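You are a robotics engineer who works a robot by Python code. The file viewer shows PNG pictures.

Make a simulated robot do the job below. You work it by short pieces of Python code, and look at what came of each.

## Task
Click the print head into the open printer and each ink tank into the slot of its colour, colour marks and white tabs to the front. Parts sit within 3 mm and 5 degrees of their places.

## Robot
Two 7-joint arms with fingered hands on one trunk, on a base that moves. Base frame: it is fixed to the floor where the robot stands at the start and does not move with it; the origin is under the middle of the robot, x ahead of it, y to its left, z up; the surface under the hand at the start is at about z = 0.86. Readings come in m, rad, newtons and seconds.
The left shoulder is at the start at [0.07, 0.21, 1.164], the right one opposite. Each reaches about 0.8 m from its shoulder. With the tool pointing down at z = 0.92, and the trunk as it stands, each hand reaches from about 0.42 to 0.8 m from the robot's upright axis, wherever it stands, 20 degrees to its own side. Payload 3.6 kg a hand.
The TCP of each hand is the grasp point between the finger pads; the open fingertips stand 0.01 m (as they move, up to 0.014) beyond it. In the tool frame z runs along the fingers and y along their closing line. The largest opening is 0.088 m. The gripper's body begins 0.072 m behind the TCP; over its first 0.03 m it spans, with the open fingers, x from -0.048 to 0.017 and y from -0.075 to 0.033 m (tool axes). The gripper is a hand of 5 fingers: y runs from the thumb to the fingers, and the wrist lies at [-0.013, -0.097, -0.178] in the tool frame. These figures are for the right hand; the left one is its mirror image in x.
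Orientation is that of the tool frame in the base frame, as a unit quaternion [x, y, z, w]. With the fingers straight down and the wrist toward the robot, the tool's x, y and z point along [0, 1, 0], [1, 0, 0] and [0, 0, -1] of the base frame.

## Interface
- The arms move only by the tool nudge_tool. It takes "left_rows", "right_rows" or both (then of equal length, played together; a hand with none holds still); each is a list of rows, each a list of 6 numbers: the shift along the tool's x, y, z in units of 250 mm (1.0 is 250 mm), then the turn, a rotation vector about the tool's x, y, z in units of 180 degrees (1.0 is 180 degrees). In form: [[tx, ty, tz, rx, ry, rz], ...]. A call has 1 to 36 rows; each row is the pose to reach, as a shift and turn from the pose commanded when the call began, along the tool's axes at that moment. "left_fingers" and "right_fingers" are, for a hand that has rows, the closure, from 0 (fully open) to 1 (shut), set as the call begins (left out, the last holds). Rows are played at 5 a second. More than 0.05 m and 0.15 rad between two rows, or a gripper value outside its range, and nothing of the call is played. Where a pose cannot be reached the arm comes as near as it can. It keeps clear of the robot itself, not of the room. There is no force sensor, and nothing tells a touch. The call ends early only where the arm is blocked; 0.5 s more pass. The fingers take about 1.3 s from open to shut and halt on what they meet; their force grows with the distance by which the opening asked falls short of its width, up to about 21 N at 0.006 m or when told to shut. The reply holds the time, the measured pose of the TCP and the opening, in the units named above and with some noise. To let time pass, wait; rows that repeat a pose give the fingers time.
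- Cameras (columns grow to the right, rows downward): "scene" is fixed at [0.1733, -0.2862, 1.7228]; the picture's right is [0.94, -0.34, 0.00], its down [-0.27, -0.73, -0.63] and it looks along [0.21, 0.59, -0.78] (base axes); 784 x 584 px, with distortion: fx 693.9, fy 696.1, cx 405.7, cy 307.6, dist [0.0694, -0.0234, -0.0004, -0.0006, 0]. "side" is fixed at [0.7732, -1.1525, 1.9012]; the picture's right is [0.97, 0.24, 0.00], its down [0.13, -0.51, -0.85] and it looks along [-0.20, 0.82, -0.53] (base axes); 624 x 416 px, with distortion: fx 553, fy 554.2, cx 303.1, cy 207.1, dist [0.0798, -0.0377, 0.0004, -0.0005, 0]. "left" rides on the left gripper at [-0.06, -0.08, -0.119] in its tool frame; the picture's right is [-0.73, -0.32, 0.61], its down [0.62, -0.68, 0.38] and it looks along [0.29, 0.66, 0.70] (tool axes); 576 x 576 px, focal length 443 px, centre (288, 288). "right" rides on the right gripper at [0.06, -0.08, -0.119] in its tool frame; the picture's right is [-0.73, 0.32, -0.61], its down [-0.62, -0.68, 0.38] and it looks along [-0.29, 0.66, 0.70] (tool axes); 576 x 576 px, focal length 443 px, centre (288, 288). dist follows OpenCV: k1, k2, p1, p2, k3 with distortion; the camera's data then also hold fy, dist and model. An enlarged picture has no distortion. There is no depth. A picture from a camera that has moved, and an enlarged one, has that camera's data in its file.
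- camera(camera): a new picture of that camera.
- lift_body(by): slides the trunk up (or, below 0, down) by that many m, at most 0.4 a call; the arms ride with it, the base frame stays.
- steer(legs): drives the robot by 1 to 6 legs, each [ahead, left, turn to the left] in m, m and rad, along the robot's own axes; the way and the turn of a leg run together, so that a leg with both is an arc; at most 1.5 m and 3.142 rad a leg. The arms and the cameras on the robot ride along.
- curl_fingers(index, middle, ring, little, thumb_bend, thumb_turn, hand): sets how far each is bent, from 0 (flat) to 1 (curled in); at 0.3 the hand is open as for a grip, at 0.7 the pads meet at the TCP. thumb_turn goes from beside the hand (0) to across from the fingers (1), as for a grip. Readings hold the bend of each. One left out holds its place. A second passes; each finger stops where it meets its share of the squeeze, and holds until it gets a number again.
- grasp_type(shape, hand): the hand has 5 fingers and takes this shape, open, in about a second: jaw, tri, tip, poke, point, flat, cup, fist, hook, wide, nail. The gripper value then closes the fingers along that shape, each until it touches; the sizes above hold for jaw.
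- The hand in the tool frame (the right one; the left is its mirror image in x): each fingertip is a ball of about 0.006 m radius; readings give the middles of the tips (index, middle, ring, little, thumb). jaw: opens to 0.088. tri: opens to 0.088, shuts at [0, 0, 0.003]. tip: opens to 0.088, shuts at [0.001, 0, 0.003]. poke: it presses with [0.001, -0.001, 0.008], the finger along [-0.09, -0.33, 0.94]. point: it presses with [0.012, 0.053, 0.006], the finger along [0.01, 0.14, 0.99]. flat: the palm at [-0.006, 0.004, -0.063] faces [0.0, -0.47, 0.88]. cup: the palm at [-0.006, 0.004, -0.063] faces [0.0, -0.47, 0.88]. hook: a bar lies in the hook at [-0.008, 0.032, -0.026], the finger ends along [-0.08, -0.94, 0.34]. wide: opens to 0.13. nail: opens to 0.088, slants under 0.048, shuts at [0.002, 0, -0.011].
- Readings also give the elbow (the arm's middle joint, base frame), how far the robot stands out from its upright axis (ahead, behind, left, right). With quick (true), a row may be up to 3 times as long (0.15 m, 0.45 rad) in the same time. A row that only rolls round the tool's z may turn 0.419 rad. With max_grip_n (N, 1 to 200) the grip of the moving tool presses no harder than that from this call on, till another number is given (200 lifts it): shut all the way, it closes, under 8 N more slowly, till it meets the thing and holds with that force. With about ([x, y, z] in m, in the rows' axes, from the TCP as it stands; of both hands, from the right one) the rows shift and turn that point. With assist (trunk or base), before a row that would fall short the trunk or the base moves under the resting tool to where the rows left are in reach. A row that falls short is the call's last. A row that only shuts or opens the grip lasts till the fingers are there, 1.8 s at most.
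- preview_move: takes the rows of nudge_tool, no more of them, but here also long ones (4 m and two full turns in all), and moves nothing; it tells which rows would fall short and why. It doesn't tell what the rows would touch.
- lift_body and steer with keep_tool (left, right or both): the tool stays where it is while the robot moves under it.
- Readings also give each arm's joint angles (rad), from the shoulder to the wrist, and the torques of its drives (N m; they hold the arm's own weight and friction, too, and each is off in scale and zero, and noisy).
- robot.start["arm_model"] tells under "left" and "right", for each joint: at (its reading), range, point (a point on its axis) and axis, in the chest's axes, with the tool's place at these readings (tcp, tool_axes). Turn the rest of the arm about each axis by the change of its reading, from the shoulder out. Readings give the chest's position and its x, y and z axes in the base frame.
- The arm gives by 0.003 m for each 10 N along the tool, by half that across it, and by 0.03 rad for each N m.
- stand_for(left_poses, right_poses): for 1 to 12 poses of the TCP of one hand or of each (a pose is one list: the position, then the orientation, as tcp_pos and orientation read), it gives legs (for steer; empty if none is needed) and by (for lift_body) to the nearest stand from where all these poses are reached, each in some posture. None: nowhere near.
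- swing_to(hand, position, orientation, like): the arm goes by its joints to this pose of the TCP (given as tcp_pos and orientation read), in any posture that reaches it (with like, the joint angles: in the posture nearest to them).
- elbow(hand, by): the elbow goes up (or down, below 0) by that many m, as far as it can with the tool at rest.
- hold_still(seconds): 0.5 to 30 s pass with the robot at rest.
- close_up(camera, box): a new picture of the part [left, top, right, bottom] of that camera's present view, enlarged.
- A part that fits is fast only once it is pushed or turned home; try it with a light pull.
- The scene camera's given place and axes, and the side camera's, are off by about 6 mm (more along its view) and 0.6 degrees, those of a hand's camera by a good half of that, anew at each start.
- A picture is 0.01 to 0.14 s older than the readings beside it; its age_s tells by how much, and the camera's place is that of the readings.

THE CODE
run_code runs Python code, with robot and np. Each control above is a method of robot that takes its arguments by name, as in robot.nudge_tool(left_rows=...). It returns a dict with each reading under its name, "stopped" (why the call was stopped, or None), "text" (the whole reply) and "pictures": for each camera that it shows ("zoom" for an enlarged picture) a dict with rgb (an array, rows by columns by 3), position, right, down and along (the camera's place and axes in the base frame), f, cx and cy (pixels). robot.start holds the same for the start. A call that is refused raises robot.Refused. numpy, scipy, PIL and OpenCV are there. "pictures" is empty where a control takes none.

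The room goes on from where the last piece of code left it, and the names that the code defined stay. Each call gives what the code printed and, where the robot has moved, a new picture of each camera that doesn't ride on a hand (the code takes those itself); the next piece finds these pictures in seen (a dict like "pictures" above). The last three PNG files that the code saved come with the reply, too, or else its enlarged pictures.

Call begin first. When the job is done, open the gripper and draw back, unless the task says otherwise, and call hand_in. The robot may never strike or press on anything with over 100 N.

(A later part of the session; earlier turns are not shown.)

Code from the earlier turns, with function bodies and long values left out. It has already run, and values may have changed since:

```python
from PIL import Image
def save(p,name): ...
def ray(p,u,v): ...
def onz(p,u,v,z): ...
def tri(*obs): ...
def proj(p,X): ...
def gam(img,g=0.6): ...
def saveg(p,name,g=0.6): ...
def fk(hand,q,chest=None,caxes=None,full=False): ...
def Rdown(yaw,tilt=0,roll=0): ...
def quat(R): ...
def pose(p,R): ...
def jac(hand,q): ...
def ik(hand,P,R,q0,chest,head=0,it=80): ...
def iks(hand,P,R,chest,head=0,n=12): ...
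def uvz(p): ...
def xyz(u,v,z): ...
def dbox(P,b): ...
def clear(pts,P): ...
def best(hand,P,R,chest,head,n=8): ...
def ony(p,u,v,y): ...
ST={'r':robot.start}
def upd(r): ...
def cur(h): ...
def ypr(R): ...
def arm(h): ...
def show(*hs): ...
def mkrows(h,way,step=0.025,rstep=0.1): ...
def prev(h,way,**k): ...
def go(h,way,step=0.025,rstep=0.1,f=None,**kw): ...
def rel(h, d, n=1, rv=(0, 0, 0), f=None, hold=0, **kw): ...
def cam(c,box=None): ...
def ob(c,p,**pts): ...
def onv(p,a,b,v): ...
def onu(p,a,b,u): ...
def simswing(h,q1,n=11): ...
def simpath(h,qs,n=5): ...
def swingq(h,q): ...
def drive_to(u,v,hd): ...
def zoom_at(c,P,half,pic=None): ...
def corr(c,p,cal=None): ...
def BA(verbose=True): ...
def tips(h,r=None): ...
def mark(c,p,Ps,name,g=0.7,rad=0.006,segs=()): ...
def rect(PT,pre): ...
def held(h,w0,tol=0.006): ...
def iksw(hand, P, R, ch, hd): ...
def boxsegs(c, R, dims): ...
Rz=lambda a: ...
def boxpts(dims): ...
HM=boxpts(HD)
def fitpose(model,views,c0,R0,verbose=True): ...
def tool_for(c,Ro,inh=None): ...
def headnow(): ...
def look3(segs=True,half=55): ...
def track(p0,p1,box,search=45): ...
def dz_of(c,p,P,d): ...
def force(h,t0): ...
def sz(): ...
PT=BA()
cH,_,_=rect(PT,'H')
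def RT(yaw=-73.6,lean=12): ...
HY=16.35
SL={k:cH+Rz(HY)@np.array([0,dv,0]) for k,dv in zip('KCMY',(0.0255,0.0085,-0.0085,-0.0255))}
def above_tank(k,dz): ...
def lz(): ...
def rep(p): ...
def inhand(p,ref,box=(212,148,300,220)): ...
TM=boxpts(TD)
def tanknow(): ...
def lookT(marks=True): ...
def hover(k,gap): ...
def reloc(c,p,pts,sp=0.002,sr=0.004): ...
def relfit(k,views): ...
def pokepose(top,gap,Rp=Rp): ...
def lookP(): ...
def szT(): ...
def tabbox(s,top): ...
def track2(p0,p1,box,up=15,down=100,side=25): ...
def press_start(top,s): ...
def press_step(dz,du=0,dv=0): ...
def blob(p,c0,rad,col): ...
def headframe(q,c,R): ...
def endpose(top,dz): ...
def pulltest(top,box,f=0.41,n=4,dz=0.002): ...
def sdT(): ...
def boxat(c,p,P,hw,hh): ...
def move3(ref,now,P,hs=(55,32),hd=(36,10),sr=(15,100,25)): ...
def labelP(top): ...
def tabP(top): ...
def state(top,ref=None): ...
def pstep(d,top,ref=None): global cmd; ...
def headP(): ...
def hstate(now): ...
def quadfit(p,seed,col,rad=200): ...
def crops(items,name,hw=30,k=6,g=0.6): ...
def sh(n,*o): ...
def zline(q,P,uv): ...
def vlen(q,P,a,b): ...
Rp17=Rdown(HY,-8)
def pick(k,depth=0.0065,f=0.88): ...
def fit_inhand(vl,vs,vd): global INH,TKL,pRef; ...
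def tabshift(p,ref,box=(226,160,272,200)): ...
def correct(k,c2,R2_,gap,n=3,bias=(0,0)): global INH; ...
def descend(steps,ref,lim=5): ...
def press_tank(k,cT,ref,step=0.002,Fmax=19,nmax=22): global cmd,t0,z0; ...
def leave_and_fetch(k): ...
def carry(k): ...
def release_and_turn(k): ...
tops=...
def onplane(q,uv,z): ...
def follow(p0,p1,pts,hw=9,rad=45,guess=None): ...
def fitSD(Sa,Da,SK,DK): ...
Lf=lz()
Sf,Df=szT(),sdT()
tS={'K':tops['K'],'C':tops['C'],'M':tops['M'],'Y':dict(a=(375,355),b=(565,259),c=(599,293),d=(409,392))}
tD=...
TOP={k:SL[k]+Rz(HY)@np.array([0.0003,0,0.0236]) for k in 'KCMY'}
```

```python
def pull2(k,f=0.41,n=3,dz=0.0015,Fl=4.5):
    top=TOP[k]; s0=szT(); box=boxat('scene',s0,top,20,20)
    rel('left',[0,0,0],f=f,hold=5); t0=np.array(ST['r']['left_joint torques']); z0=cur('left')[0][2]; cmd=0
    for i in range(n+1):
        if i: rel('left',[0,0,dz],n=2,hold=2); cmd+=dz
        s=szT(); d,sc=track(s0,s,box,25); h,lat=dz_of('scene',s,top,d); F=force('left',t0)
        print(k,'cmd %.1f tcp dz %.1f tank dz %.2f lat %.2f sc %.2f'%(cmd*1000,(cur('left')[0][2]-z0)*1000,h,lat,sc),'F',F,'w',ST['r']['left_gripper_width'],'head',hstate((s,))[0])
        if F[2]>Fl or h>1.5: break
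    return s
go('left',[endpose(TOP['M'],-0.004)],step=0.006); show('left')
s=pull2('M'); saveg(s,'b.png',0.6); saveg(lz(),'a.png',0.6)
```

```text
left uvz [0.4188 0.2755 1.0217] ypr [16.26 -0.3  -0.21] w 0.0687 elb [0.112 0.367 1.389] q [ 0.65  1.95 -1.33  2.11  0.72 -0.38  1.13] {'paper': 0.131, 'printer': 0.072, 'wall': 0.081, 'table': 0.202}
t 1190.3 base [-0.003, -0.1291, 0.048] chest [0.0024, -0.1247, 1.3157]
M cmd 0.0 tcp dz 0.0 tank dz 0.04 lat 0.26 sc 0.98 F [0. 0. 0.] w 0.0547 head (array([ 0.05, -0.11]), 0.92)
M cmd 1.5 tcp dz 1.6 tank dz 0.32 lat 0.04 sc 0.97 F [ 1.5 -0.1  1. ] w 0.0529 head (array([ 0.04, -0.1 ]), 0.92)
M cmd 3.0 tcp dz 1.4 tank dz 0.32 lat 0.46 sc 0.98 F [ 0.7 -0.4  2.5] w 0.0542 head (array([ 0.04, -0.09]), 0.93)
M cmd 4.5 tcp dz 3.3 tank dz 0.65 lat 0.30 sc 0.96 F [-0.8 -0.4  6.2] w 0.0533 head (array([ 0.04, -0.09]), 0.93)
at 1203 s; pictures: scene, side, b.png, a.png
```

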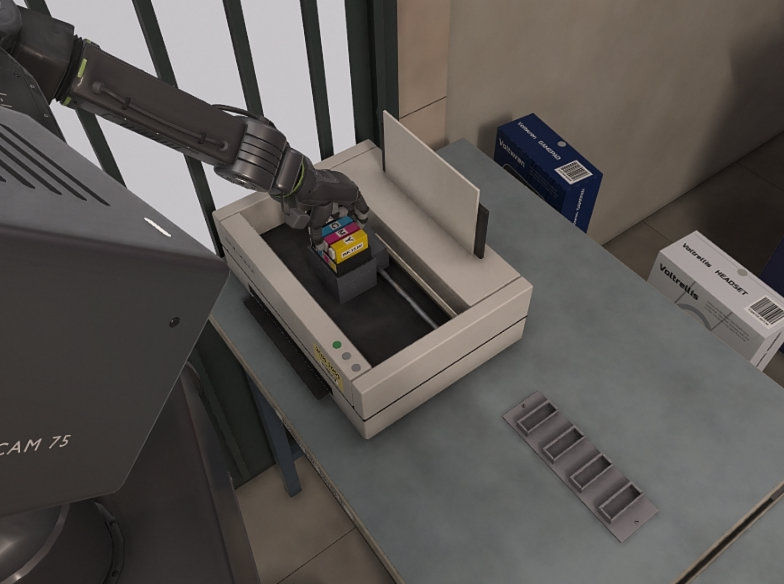

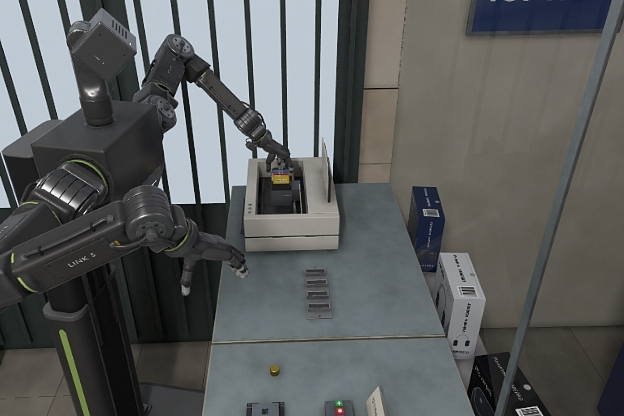

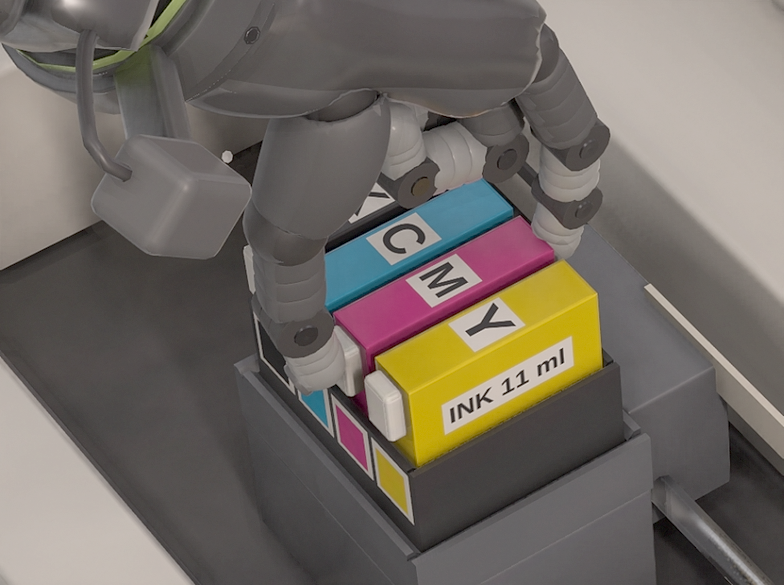

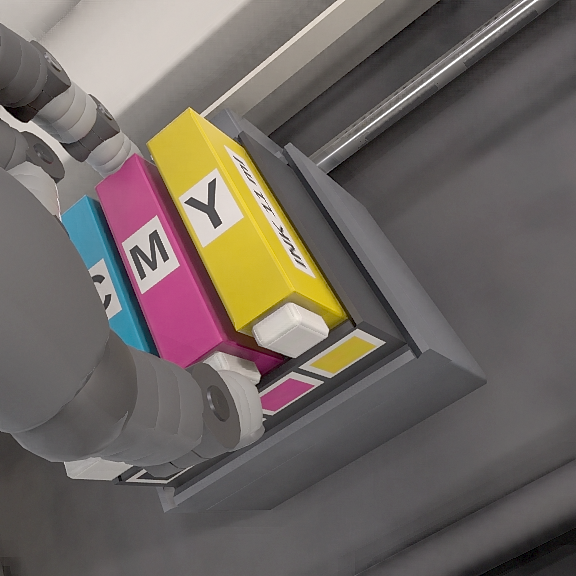

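```python
def back(k):
    z=cur('left')[0][2]
    go('left',[endpose(TOP[k],-0.0055)],step=0.002); rel('left',[0,0,0],f=0.2,hold=4)
    s=szT(); d,sc=track(Sf,s,boxat('scene',Sf,TOP[k],20,20),25); print(k,'after release dz,lat',np.round(dz_of('scene',Sf,TOP[k],d),2),round(sc,2))
back('M')
for k in 'YC':
    go('left',[endpose(TOP[k],-0.004)],step=0.006); rel('left',[0,0,0],hold=1)
    s=pull2(k,Fl=4.0); back(k)
go('left',[endpose(TOP['C'],0.02)],step=0.008); go('left',[endpose(TOP['C'],0.075)],step=0.02); show('left')
Lg=lz(); Sg,Dg=szT(),sdT(); print(hstate((Sg,Dg)))
for k in 'KCMY': print(k,move3((Sf,Df),(Sg,Dg),TOP[k]))
saveg(Lg,'a.png',0.6); saveg(Sg,'b.png',0.6); saveg(Dg,'c.png',0.6)
```

```text
M after release dz,lat [0.36 0.53] 0.98
Y cmd 0.0 tcp dz 0.0 tank dz 0.00 lat -0.00 sc 1.00 F [0. 0. 0.] w 0.0535 head (array([ 0.03, -0.08]), 0.91)
Y cmd 1.5 tcp dz -0.4 tank dz 0.01 lat -0.00 sc 1.00 F [-0.8  0.1  1.4] w 0.054 head (array([ 0.03, -0.09]), 0.91)
Y cmd 3.0 tcp dz 0.7 tank dz 0.11 lat 0.09 sc 0.98 F [-0.8  0.2  2.3] w 0.054 head (array([ 0.04, -0.08]), 0.92)
Y cmd 4.5 tcp dz 1.5 tank dz 0.23 lat -0.05 sc 0.98 F [0.8 0.1 1.8] w 0.0533 head (array([ 0.05, -0.08]), 0.93)
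Y after release dz,lat [-0.06 -0.14] 0.97
C cmd 0.0 tcp dz 0.0 tank dz 0.00 lat 0.00 sc 1.00 F [0. 0. 0.] w 0.0521 head (array([ 0.04, -0.08]), 0.93)
C cmd 1.5 tcp dz 1.7 tank dz 0.01 lat -0.00 sc 1.00 F [ 0.8 -0.2 -0.6] w 0.0527 head (array([ 0.05, -0.08]), 0.93)
C cmd 3.0 tcp dz 2.0 tank dz 0.23 lat 0.07 sc 0.97 F [0.6 0.3 1. ] w 0.0537 head (array([ 0.05, -0.09]), 0.93)
C cmd 4.5 tcp dz 4.0 tank dz 0.44 lat 0.10 sc 0.97 F [-1.4 -0.3  3. ] w 0.0542 head (array([ 0.06, -0.09]), 0.93)
C after release dz,lat [-0.1  -0.36] 0.98
left uvz [0.4199 0.2943 1.1014] ypr [16.83 -0.18  0.14] w 0.0701 elb [0.102 0.329 1.472] q [ 0.36  2.22 -1.03  2.13  1.24 -0.22  0.82] {'paper': 0.141, 'printer': 0.152, 'wall': 0.117, 'table': 0.282}
t 1249.9 base [-0.003, -0.1291, 0.048] chest [0.0012, -0.1254, 1.3139]
[(array([ 0.07, -0.09]), 0.93), (array([-0.02,  0.02]), 0.79)]
K (array([ 0.01,  0.04, -0.01]), [0.99, 1.0])
C (array([ 0.13, -0.13,  0.05]), [0.94, 0.98])
M (array([-0.11,  0.42,  0.1 ]), [0.92, 0.86])
Y (array([ 0.12, -0.07,  0.22]), [0.95, 0.96])
at 1252 s; pictures: scene, side, a.png, b.png, c.png
```

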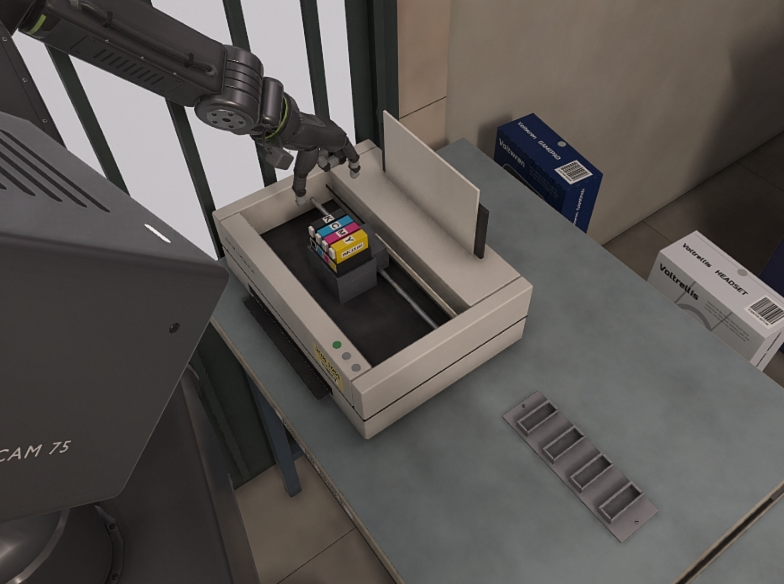

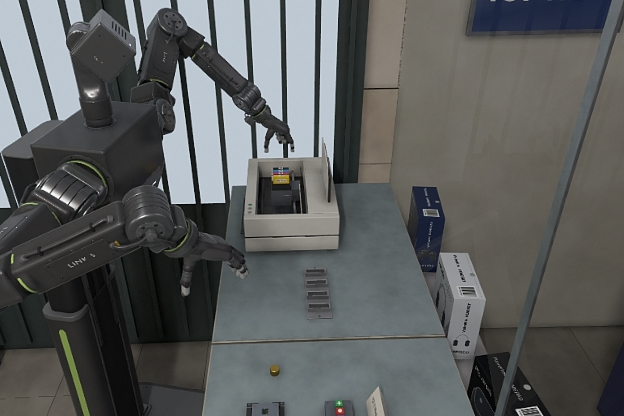

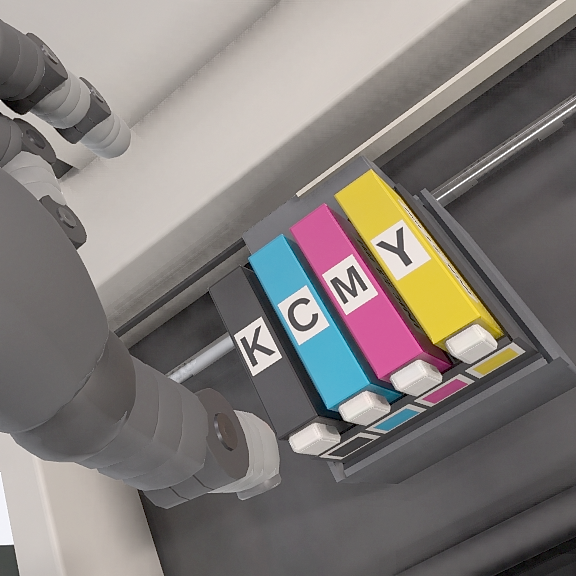

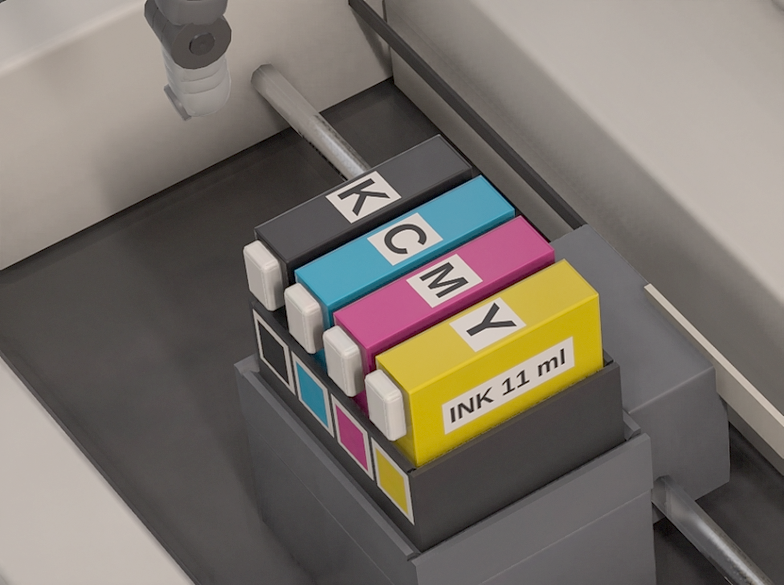

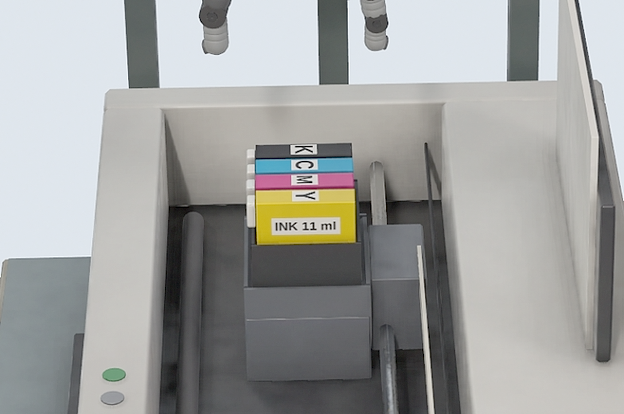

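```python
go('left',[(xyz(0.42,0.24,1.12),Rdown(-15))],step=0.02)
r=upd(robot.grasp_type(shape='jaw',hand='left'))
go('left',[(xyz(0.43,0.12,1.13),Rdown(-45)),(xyz(0.44,-0.08,1.14),RT())],f=0.0,step=0.025); show('left'); show('right')
r=upd(robot.hold_still(seconds=3))
Sh,Dh=szT(),sdT(); print(hstate((Sh,Dh)))
for k in 'KCMY': print(k,move3((Sf,Df),(Sh,Dh),TOP[k]))
saveg(Sh,'b.png',0.6)
p0=robot.start['pictures']
a=np.hstack([p0['scene']['rgb'],robot.camera(camera='scene')['pictures']['scene']['rgb']]); Image.fromarray(a).save('a.png')
a=np.hstack([p0['side']['rgb'],robot.camera(camera='side')['pictures']['side']['rgb']]); Image.fromarray(a).save('c.png')
```

```text
left uvz [ 0.438  -0.0794  1.1396] ypr [-74.01   0.41  12.  ] w 0.0822 elb [0.28  0.185 1.521] q [-0.56  2.56  0.25  2.16  0.04  0.21  1.52] {'paper': 0.177, 'printer': 0.205, 'wall': 0.263, 'table': 0.318}
t 1262.2 base [-0.003, -0.1291, 0.048] chest [0.0026, -0.1258, 1.3133]
right uvz [ 0.2865 -0.5594  1.2692] ypr [50.85  0.14 -0.29] w 0.0788 elb [-0.058 -0.646  1.337] q [ 2.57  1.52 -2.15  1.94  2.   -1.34 -0.38] {'paper': 0.702, 'printer': 0.546, 'wall': 0.788, 'table': 0.449}
t 1262.2 base [-0.003, -0.1291, 0.048] chest [0.0026, -0.1258, 1.3133]
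[(array([ 0.07, -0.09]), 0.93), (array([-0.02,  0.02]), 0.79)]
K (array([ 3.77,  7.55, -8.86]), [0.99, 0.33])
C (array([ 3.41,  5.98, -7.08]), [0.94, 0.2])
M (array([ 13.88,  26.29, -31.59]), [0.92, 0.21])
Y (array([-4.44, -7.09,  7.79]), [0.95, 0.16])
at 1270 s; pictures: scene, side, b.png, a.png, c.png
```

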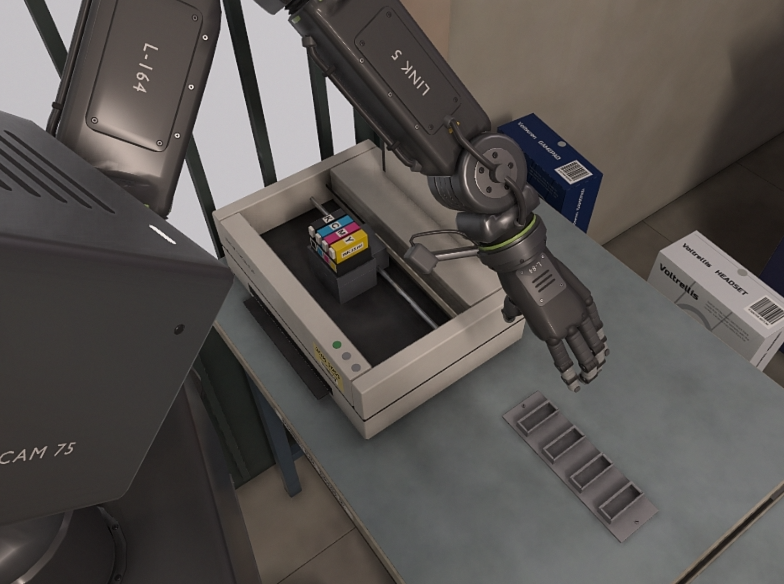

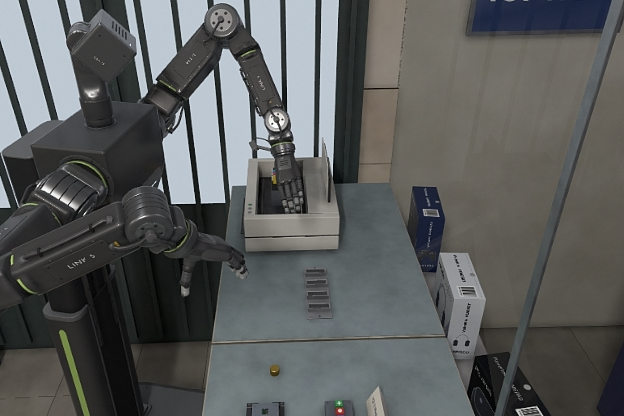

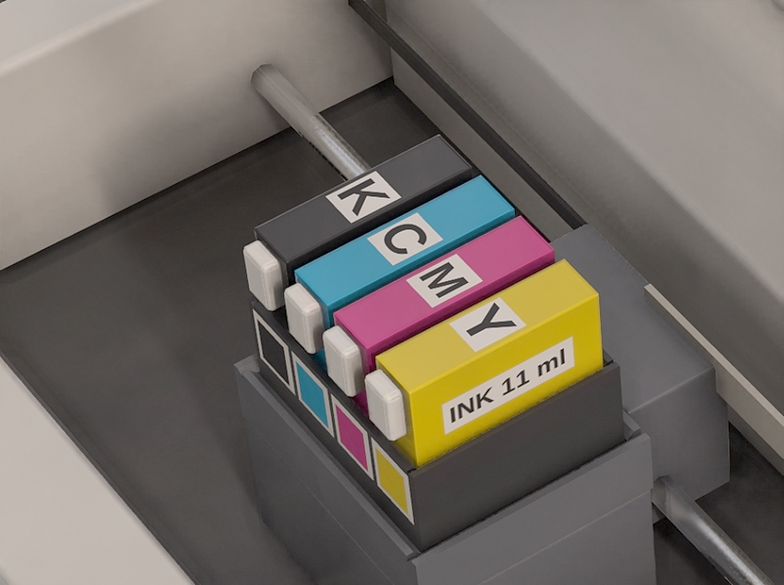

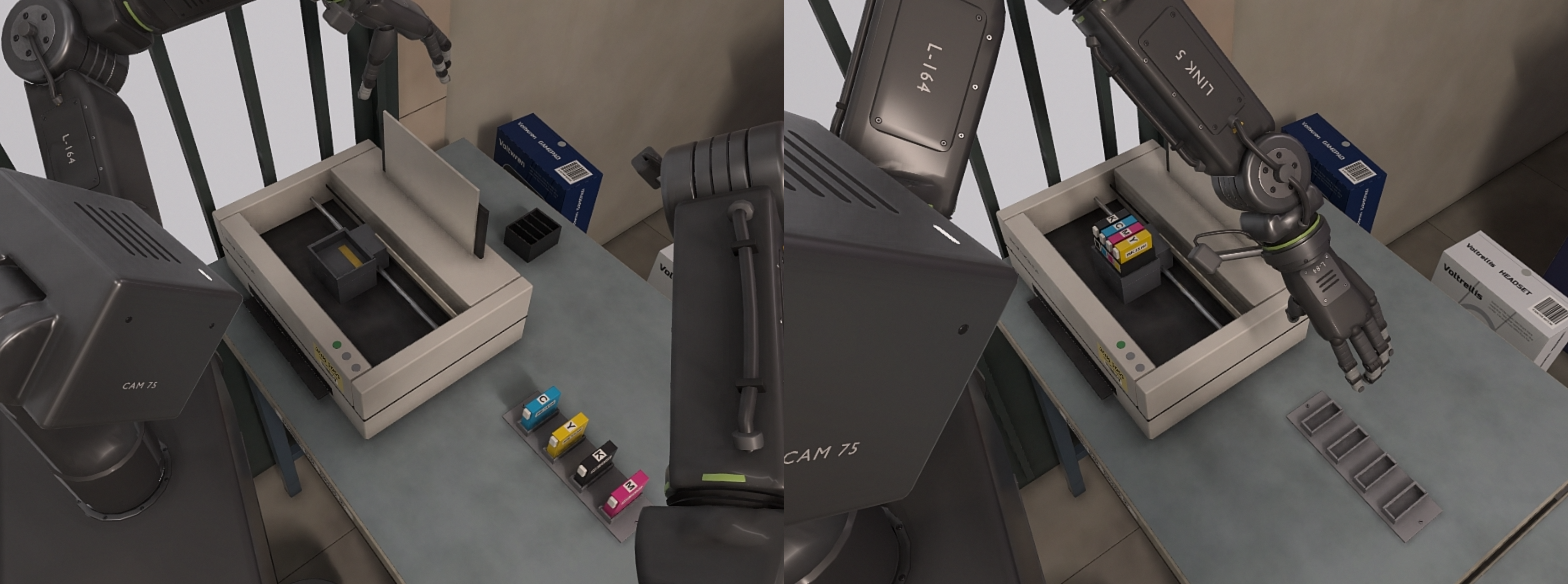

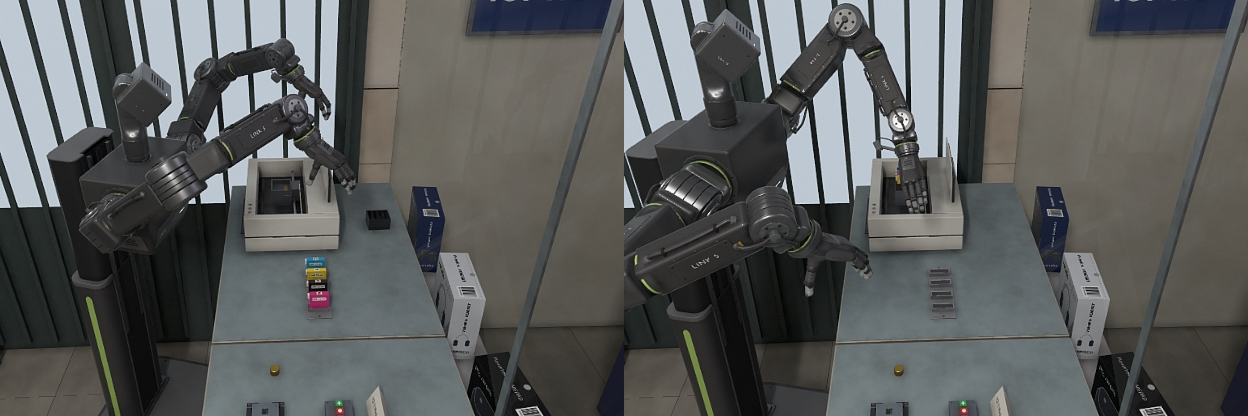

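```python
for k in 'KCMY':
    d,sc=track(Sg,Sh,boxat('scene',Sg,TOP[k],20,20),25); print(k,'px shift since the pull test',d.round(2),round(sc,2))
print(hstate((Sh,)))
```

```text
K px shift since the pull test [-0.  0.] 1.0
C px shift since the pull test [ 0.01 -0.  ] 1.0
M px shift since the pull test [-0.01 -0.  ] 1.0
Y px shift since the pull test [ 0. -0.] 1.0
[(array([ 0.07, -0.09]), 0.93), (array([-0.02,  0.02]), 0.79)]
at 1270 s; pictures: none, as the robot has not moved
```

Request:
hand_in()

```text
Handed in.
```

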